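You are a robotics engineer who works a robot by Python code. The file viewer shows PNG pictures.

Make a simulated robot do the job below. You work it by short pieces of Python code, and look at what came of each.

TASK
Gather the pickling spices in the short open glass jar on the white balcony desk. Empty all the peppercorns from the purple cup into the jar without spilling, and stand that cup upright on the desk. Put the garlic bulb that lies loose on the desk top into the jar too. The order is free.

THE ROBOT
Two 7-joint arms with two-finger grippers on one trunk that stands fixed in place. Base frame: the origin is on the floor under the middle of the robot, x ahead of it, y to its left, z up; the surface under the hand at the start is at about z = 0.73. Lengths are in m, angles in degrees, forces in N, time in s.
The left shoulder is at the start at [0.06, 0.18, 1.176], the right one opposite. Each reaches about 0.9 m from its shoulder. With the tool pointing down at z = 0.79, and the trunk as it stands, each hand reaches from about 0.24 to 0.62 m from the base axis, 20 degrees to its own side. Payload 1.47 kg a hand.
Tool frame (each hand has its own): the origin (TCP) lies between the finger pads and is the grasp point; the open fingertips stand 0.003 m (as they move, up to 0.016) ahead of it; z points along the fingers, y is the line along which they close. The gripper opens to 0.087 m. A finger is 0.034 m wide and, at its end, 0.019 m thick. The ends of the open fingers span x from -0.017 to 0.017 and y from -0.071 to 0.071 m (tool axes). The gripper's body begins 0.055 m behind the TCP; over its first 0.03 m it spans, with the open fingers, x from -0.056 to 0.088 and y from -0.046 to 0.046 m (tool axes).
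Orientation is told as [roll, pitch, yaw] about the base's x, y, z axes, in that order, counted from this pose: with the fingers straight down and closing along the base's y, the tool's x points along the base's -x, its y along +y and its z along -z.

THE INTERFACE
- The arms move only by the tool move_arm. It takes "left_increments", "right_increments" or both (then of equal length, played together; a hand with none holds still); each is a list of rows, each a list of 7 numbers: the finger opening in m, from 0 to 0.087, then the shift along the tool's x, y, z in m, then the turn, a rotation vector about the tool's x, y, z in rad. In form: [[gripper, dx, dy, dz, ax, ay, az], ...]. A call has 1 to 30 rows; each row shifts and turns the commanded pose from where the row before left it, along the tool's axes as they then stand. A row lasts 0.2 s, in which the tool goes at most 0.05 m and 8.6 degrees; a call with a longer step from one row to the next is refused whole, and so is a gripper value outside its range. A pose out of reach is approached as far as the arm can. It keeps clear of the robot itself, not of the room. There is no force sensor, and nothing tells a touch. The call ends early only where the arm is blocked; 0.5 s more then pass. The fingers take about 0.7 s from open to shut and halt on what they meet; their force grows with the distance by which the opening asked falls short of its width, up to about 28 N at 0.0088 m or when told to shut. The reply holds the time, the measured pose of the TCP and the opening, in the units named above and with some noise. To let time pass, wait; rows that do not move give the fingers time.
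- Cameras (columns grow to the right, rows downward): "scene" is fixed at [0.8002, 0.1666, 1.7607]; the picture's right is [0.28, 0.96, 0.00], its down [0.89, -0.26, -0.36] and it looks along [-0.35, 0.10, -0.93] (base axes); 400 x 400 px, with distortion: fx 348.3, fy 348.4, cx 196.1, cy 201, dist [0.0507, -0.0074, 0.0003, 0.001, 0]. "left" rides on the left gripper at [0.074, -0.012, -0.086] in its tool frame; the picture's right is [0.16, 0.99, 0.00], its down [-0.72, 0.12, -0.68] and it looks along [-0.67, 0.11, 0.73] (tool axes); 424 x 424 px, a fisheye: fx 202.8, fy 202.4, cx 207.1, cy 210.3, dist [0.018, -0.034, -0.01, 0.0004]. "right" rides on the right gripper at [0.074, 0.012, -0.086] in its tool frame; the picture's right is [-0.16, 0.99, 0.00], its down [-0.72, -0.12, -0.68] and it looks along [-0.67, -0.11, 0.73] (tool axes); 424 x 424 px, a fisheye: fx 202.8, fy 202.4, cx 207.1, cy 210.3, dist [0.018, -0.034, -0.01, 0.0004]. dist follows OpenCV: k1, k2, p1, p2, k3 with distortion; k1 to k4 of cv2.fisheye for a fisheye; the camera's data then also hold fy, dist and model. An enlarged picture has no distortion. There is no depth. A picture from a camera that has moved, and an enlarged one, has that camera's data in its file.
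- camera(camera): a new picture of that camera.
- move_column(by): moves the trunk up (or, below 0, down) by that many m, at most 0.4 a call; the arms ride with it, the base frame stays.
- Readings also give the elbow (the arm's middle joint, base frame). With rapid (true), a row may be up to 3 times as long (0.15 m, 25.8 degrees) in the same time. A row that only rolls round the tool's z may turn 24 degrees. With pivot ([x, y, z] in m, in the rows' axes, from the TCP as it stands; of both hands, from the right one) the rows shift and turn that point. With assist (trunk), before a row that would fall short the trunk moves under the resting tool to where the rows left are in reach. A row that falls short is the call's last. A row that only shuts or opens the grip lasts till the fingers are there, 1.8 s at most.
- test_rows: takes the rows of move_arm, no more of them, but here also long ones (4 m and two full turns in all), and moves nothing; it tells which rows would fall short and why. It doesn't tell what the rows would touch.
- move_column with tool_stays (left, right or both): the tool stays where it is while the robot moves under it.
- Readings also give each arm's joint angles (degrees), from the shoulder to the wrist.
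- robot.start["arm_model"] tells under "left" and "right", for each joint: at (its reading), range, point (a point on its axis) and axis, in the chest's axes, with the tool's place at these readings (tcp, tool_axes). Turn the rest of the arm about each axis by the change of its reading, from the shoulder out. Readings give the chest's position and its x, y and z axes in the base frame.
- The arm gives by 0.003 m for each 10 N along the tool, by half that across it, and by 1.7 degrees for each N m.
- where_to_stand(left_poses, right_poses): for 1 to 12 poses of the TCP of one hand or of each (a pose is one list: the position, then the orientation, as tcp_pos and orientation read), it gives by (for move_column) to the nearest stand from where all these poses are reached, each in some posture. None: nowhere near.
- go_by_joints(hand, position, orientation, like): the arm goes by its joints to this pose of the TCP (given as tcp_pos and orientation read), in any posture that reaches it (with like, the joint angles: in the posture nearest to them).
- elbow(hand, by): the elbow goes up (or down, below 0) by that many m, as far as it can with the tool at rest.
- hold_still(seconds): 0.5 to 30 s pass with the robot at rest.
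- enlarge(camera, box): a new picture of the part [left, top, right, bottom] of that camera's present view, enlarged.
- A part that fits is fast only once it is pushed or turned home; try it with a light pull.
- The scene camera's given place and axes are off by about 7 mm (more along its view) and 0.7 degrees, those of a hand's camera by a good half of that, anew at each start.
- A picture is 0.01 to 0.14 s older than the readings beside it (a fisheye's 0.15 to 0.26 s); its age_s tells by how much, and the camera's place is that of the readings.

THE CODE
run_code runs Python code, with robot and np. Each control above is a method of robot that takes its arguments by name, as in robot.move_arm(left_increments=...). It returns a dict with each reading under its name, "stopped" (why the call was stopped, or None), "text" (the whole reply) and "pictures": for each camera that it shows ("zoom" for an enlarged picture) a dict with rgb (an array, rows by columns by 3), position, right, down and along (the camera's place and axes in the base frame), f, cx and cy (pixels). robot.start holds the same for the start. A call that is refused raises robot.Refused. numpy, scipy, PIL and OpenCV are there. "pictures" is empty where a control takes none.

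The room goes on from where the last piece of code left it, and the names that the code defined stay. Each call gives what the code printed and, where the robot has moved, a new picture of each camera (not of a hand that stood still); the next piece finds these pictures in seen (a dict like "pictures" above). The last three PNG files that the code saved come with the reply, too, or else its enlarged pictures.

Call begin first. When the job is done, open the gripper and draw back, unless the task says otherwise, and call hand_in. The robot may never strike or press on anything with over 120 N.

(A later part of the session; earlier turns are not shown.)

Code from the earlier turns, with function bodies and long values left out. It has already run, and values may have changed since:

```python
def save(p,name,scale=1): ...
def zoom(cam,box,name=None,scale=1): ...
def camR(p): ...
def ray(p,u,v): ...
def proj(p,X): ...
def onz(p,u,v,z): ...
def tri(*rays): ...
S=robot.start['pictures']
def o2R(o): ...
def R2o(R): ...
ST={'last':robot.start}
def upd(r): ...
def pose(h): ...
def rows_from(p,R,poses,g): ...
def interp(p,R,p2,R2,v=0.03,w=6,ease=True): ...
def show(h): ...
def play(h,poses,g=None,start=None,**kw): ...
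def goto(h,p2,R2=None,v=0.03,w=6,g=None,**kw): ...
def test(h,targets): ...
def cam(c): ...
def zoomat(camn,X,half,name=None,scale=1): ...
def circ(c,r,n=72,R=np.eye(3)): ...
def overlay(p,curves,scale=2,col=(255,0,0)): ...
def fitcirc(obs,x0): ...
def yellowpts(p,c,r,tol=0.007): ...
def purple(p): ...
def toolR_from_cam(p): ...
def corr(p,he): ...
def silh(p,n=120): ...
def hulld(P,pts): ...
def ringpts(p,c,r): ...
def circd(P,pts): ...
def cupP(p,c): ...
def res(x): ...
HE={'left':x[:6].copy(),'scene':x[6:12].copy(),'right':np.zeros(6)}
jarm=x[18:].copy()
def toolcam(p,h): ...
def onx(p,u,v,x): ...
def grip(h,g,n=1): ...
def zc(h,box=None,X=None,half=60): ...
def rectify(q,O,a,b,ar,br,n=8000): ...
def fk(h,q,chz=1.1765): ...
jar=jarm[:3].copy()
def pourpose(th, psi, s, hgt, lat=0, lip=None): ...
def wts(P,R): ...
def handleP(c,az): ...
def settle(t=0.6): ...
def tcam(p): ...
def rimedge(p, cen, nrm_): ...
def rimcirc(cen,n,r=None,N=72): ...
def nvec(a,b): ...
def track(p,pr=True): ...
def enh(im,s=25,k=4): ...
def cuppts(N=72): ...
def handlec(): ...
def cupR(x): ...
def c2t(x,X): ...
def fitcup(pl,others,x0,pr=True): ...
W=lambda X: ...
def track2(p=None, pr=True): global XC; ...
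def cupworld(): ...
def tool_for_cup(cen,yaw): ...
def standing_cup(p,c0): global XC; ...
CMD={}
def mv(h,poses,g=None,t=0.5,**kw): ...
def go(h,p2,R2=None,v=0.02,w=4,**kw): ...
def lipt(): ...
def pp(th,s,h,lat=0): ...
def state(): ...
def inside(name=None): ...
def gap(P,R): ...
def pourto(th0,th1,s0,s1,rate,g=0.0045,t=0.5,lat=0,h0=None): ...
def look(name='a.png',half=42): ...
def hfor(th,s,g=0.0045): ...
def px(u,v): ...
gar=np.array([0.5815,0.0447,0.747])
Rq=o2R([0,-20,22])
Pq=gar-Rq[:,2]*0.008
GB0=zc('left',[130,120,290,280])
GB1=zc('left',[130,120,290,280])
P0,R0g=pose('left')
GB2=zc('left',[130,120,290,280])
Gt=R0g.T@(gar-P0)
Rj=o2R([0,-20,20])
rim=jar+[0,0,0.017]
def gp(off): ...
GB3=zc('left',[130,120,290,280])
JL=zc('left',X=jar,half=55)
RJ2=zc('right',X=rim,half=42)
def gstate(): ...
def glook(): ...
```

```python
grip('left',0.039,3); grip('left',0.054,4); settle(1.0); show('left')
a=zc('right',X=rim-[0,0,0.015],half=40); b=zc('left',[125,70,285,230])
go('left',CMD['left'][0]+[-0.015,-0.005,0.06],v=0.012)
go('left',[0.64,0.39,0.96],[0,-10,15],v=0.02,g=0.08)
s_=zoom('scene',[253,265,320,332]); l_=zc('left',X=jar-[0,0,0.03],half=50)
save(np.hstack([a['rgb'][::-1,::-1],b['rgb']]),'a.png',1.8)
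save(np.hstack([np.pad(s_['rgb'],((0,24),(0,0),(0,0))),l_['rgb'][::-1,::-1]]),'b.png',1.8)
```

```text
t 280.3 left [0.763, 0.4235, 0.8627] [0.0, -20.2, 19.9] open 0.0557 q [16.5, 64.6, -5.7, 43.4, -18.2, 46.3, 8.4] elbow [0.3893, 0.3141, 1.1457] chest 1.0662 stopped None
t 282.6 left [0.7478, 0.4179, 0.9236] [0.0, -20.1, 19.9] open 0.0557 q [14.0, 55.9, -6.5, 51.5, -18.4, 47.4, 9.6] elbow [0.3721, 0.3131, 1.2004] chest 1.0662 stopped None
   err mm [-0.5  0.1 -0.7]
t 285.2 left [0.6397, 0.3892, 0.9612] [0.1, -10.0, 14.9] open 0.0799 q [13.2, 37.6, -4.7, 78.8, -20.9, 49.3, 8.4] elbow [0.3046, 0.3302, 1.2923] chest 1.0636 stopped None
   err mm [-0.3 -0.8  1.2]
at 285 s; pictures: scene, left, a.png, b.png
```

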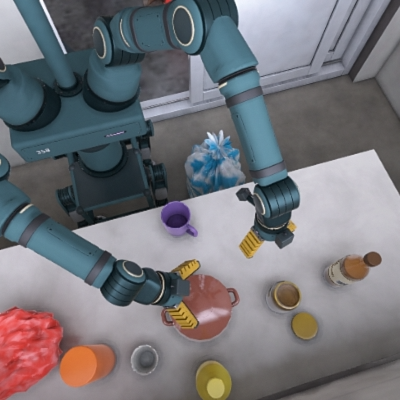

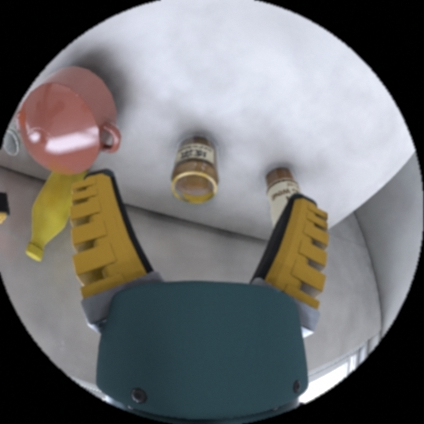

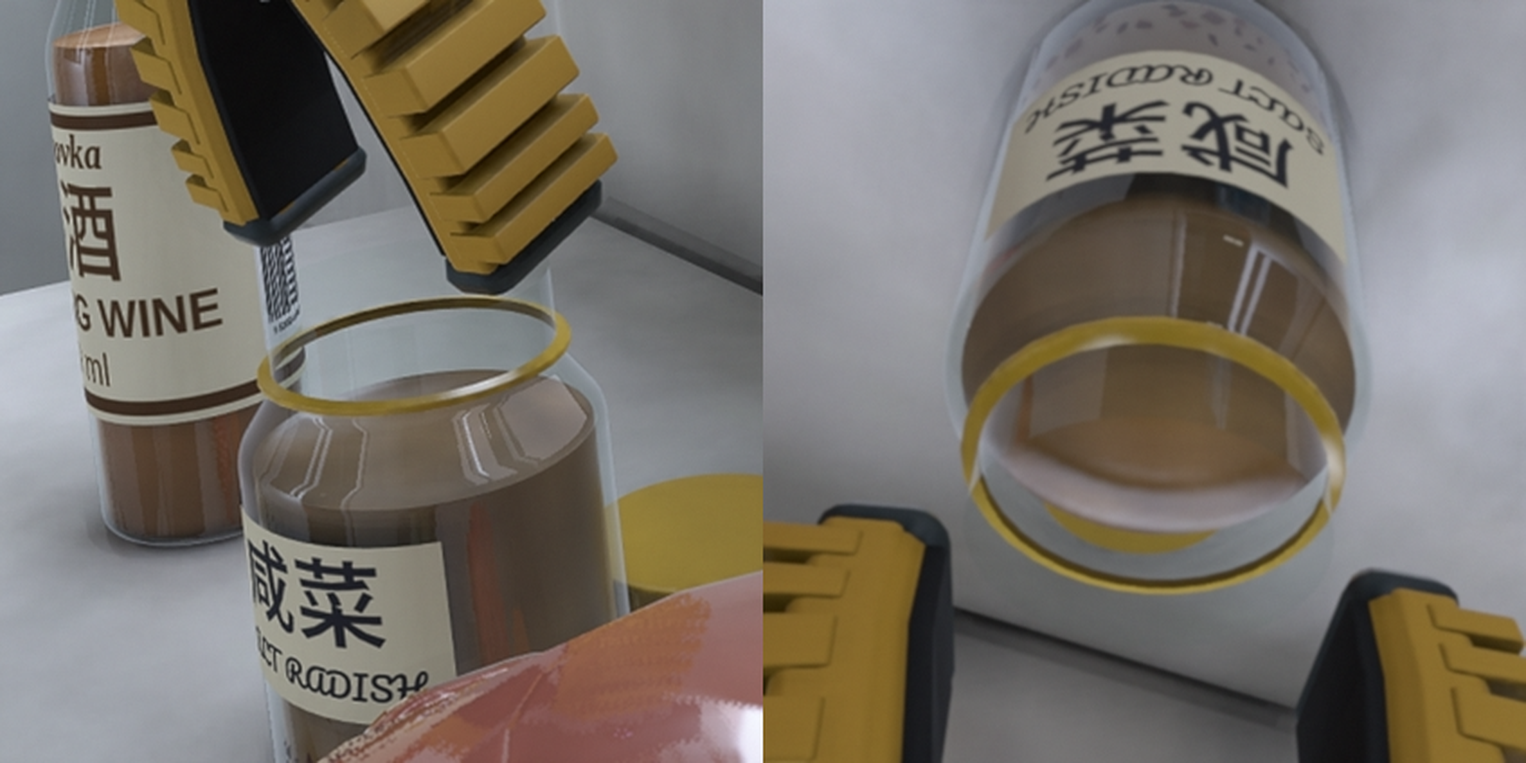

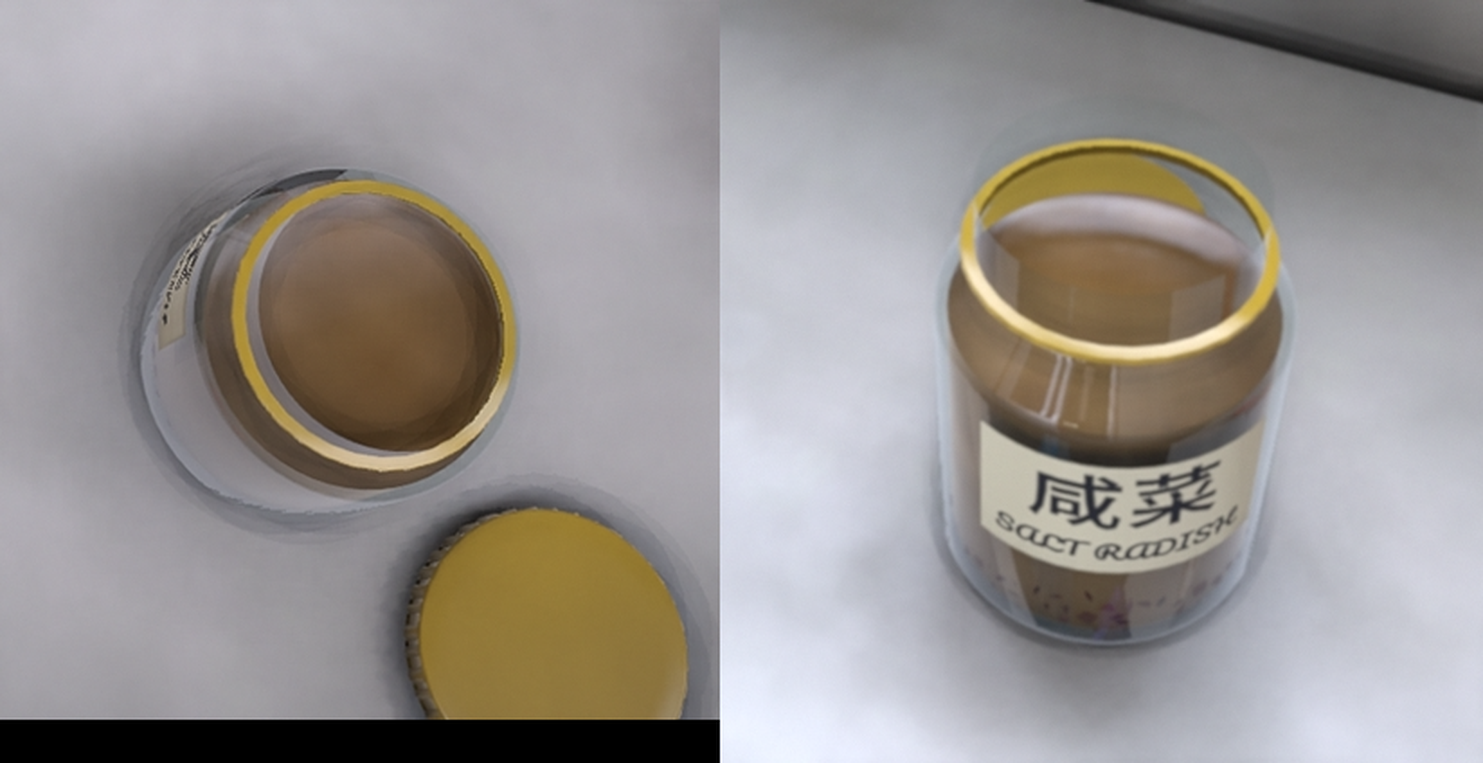

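```python
go('left',[0.62,0.50,0.98],[0,0,-15],v=0.025,g=0.087)
l1=zc('left',X=jar-[0,0,0.07],half=65)
go('right',[0.62,0.06,1.0],[0,-40,65],v=0.025,t=0)
go('right',[0.45,-0.22,1.03],[0,0,0],v=0.03,w=5)
go('left',[0.42,0.47,1.03],[0,0,0],v=0.03)
a=zoom('scene',[200,200,400,400]); b=zoom('scene',[80,170,280,370]); c_=zoom('scene',[145,183,212,250])
save(np.hstack([a['rgb'],b['rgb']]),'a.png',2)
save(np.hstack([np.pad((255*(c_['rgb']/255.)**0.7).astype(np.uint8),((0,24),(0,0),(0,0))),l1['rgb'][::-1,::-1]]),'b.png',1.8)
save(np.hstack([S['scene']['rgb'],cam('scene')['rgb']]),'c.png',2)
```

```text
t 288.4 left [0.6206, 0.5001, 0.9797] [-0.1, -0.1, -14.8] open 0.087 q [26.5, 44.6, 2.6, 55.5, -20.8, 72.4, -34.7] elbow [0.3122, 0.3758, 1.2387] chest 1.0636 stopped None
   err mm [ 0.6  0.1 -0.3]
t 290.7 right [0.6195, 0.0604, 0.9989] [-0.2, -40.1, 64.9] open 0.0869 q [3.1, 44.4, 27.9, 95.1, -17.5, 24.4, -39.0] elbow [0.336, -0.2567, 1.2868] chest 1.0636 stopped None
   err mm [-0.5  0.4 -1.1]
t 295.6 right [0.4476, -0.2211, 1.0298] [-0.1, 0.3, -0.2] open 0.0869 q [-7.1, 11.5, -5.3, 118.8, -24.1, 53.2, 17.2] elbow [0.1675, -0.2927, 1.3964] chest 1.0659 stopped None
   err mm [-2.4 -1.1 -0.2]
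t 298.6 left [0.4212, 0.4716, 1.0283] [-0.4, 0.0, -0.1] open 0.087 q [29.4, 10.3, -2.5, 104.2, -19.5, 56.5, -22.3] elbow [0.1469, 0.346, 1.3791] chest 1.0659 stopped None
   err mm [ 1.2  1.6 -1.7]
at 299 s; pictures: scene, right, left, a.png, b.png, c.png
```

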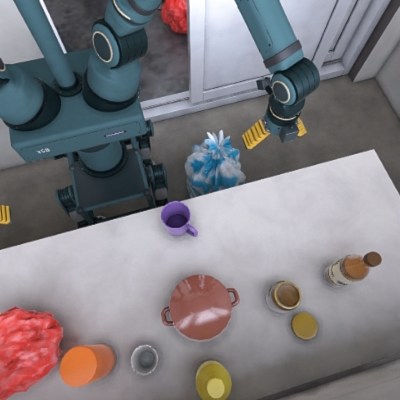

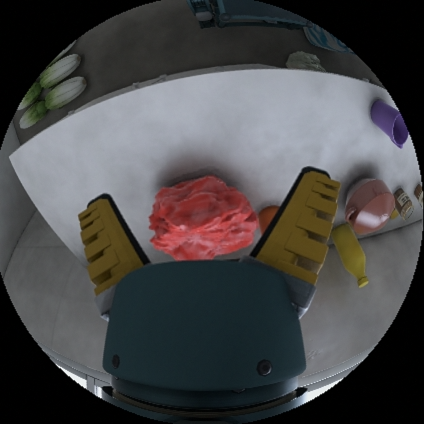

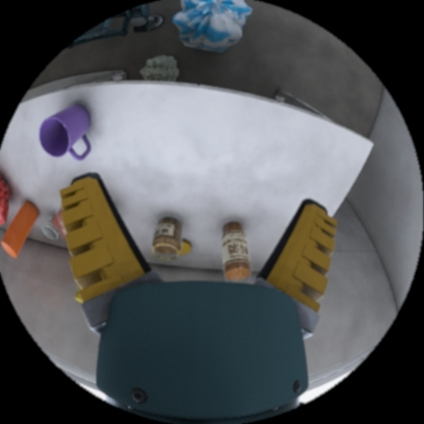

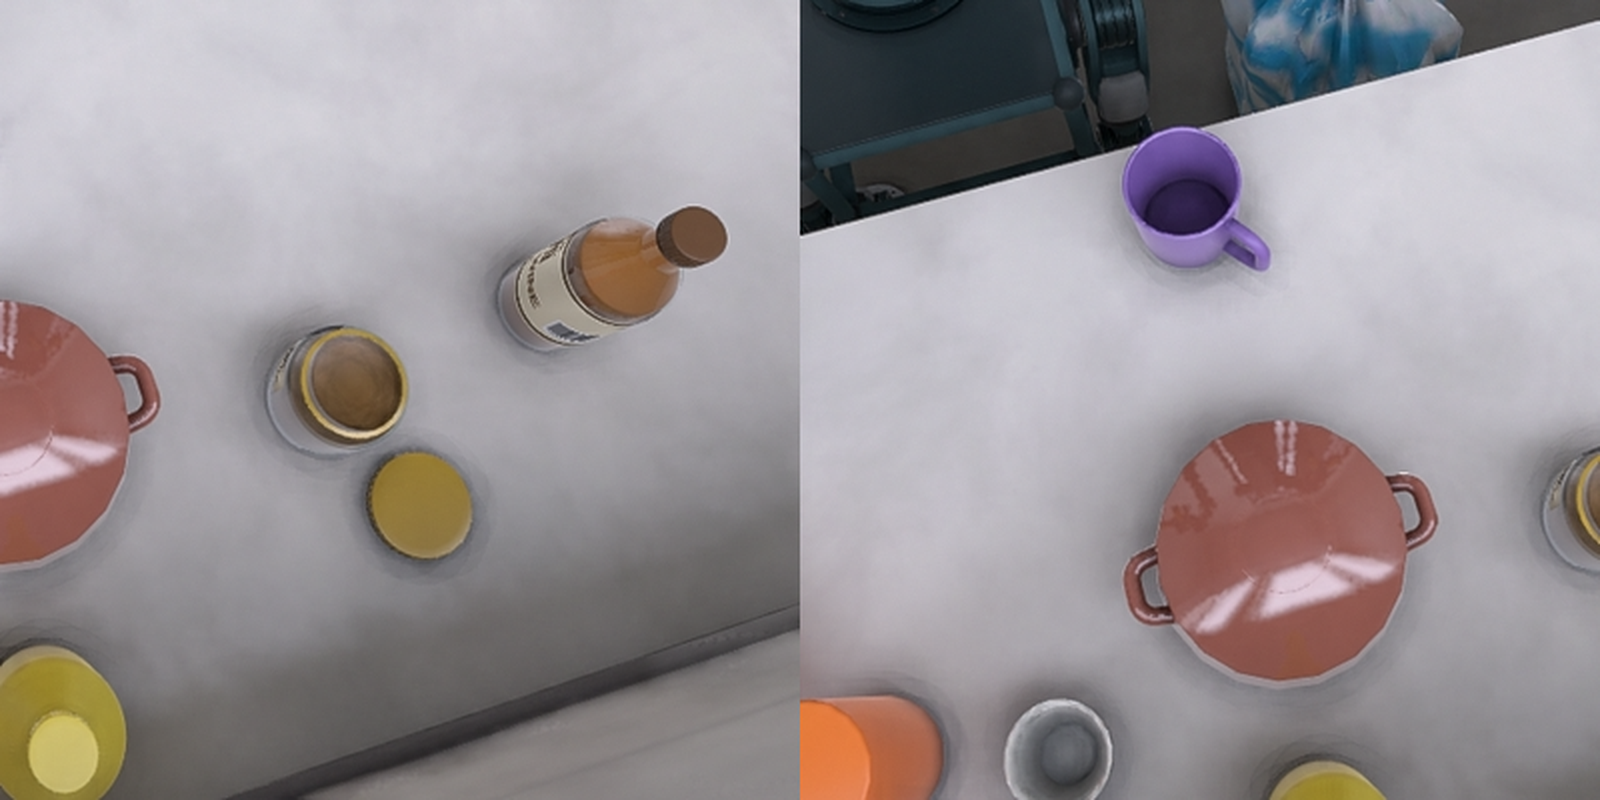

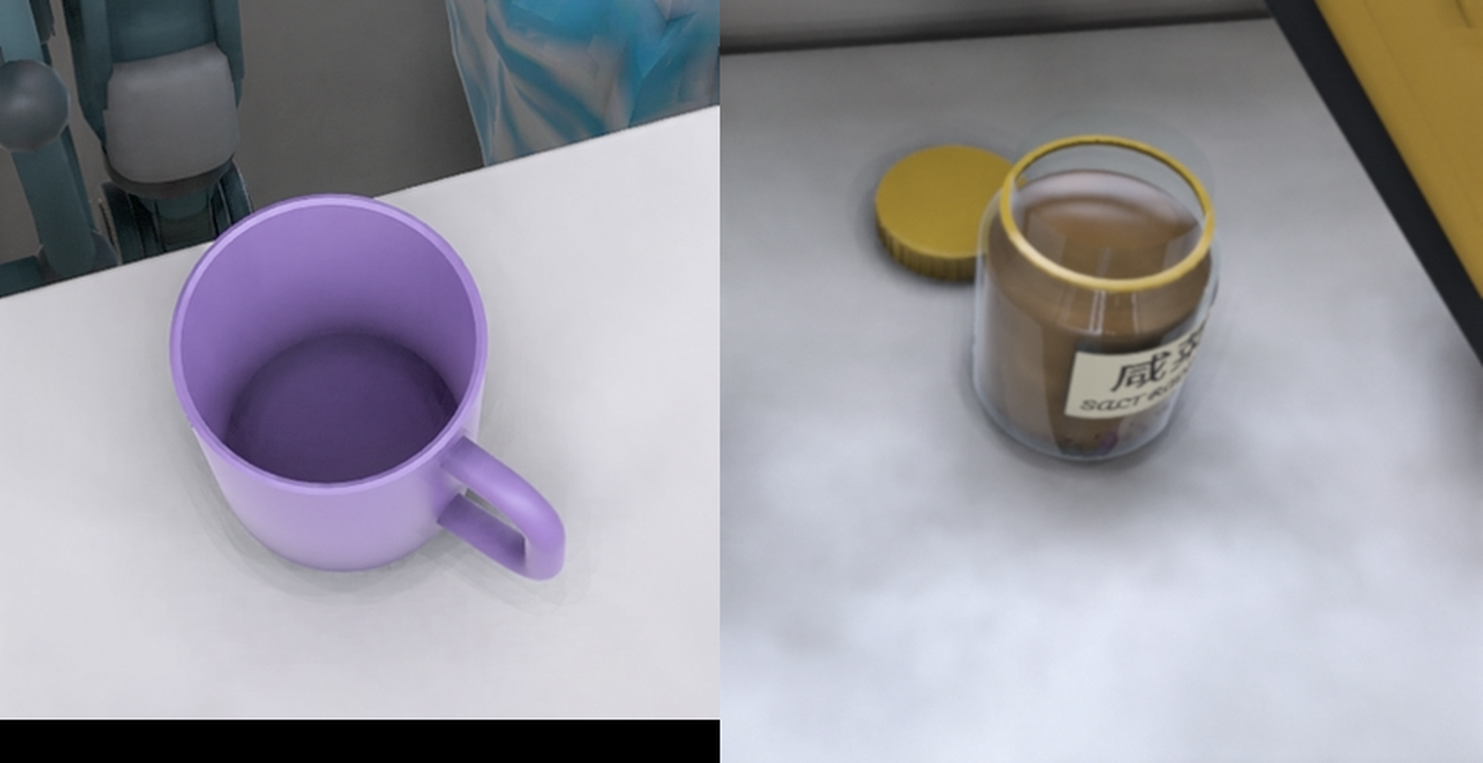

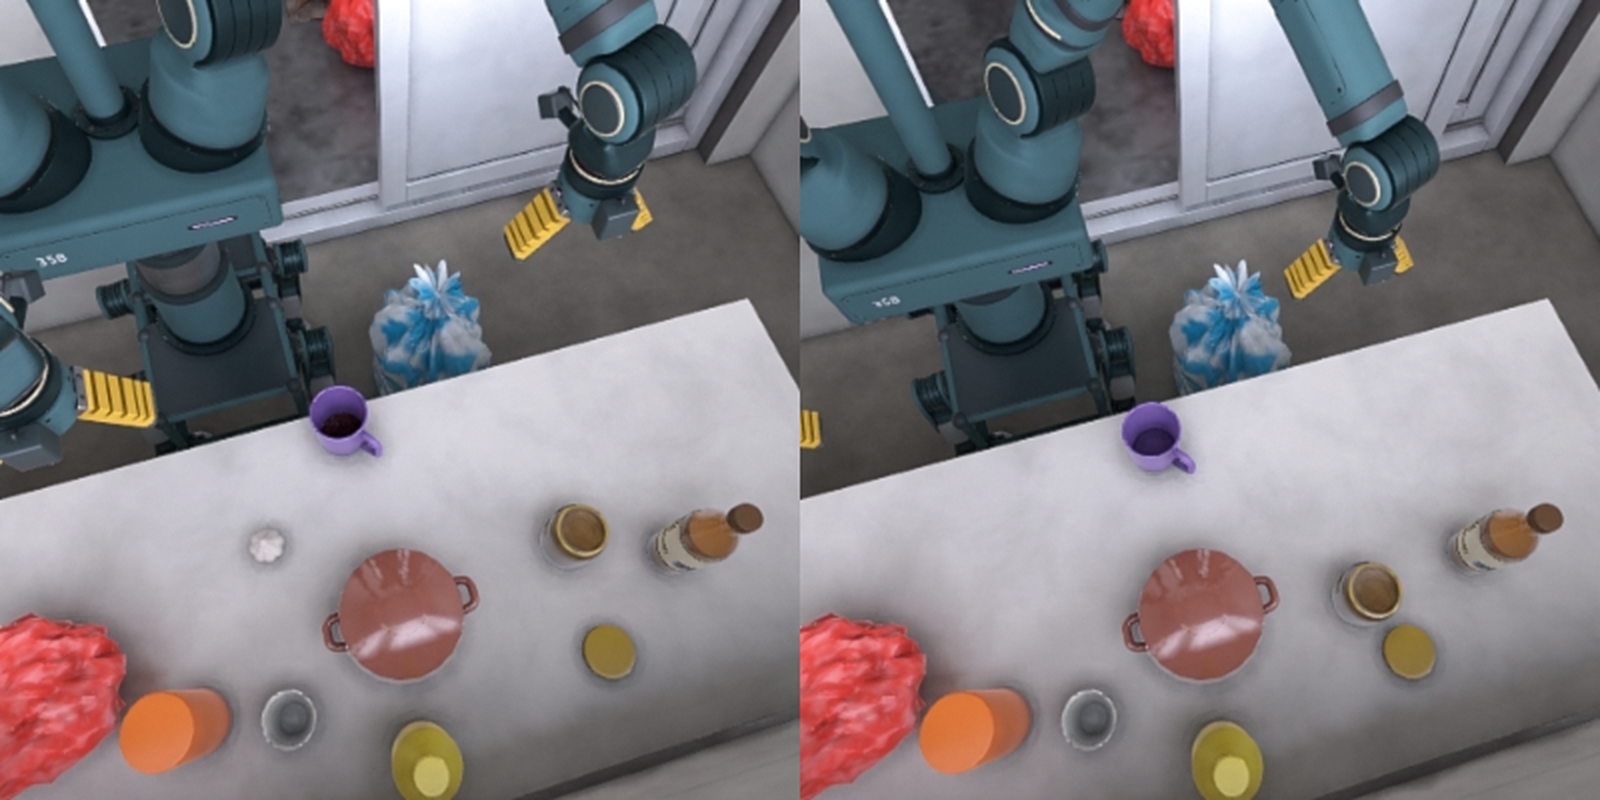

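Request:
hand_in()

```text
Handed in.
```

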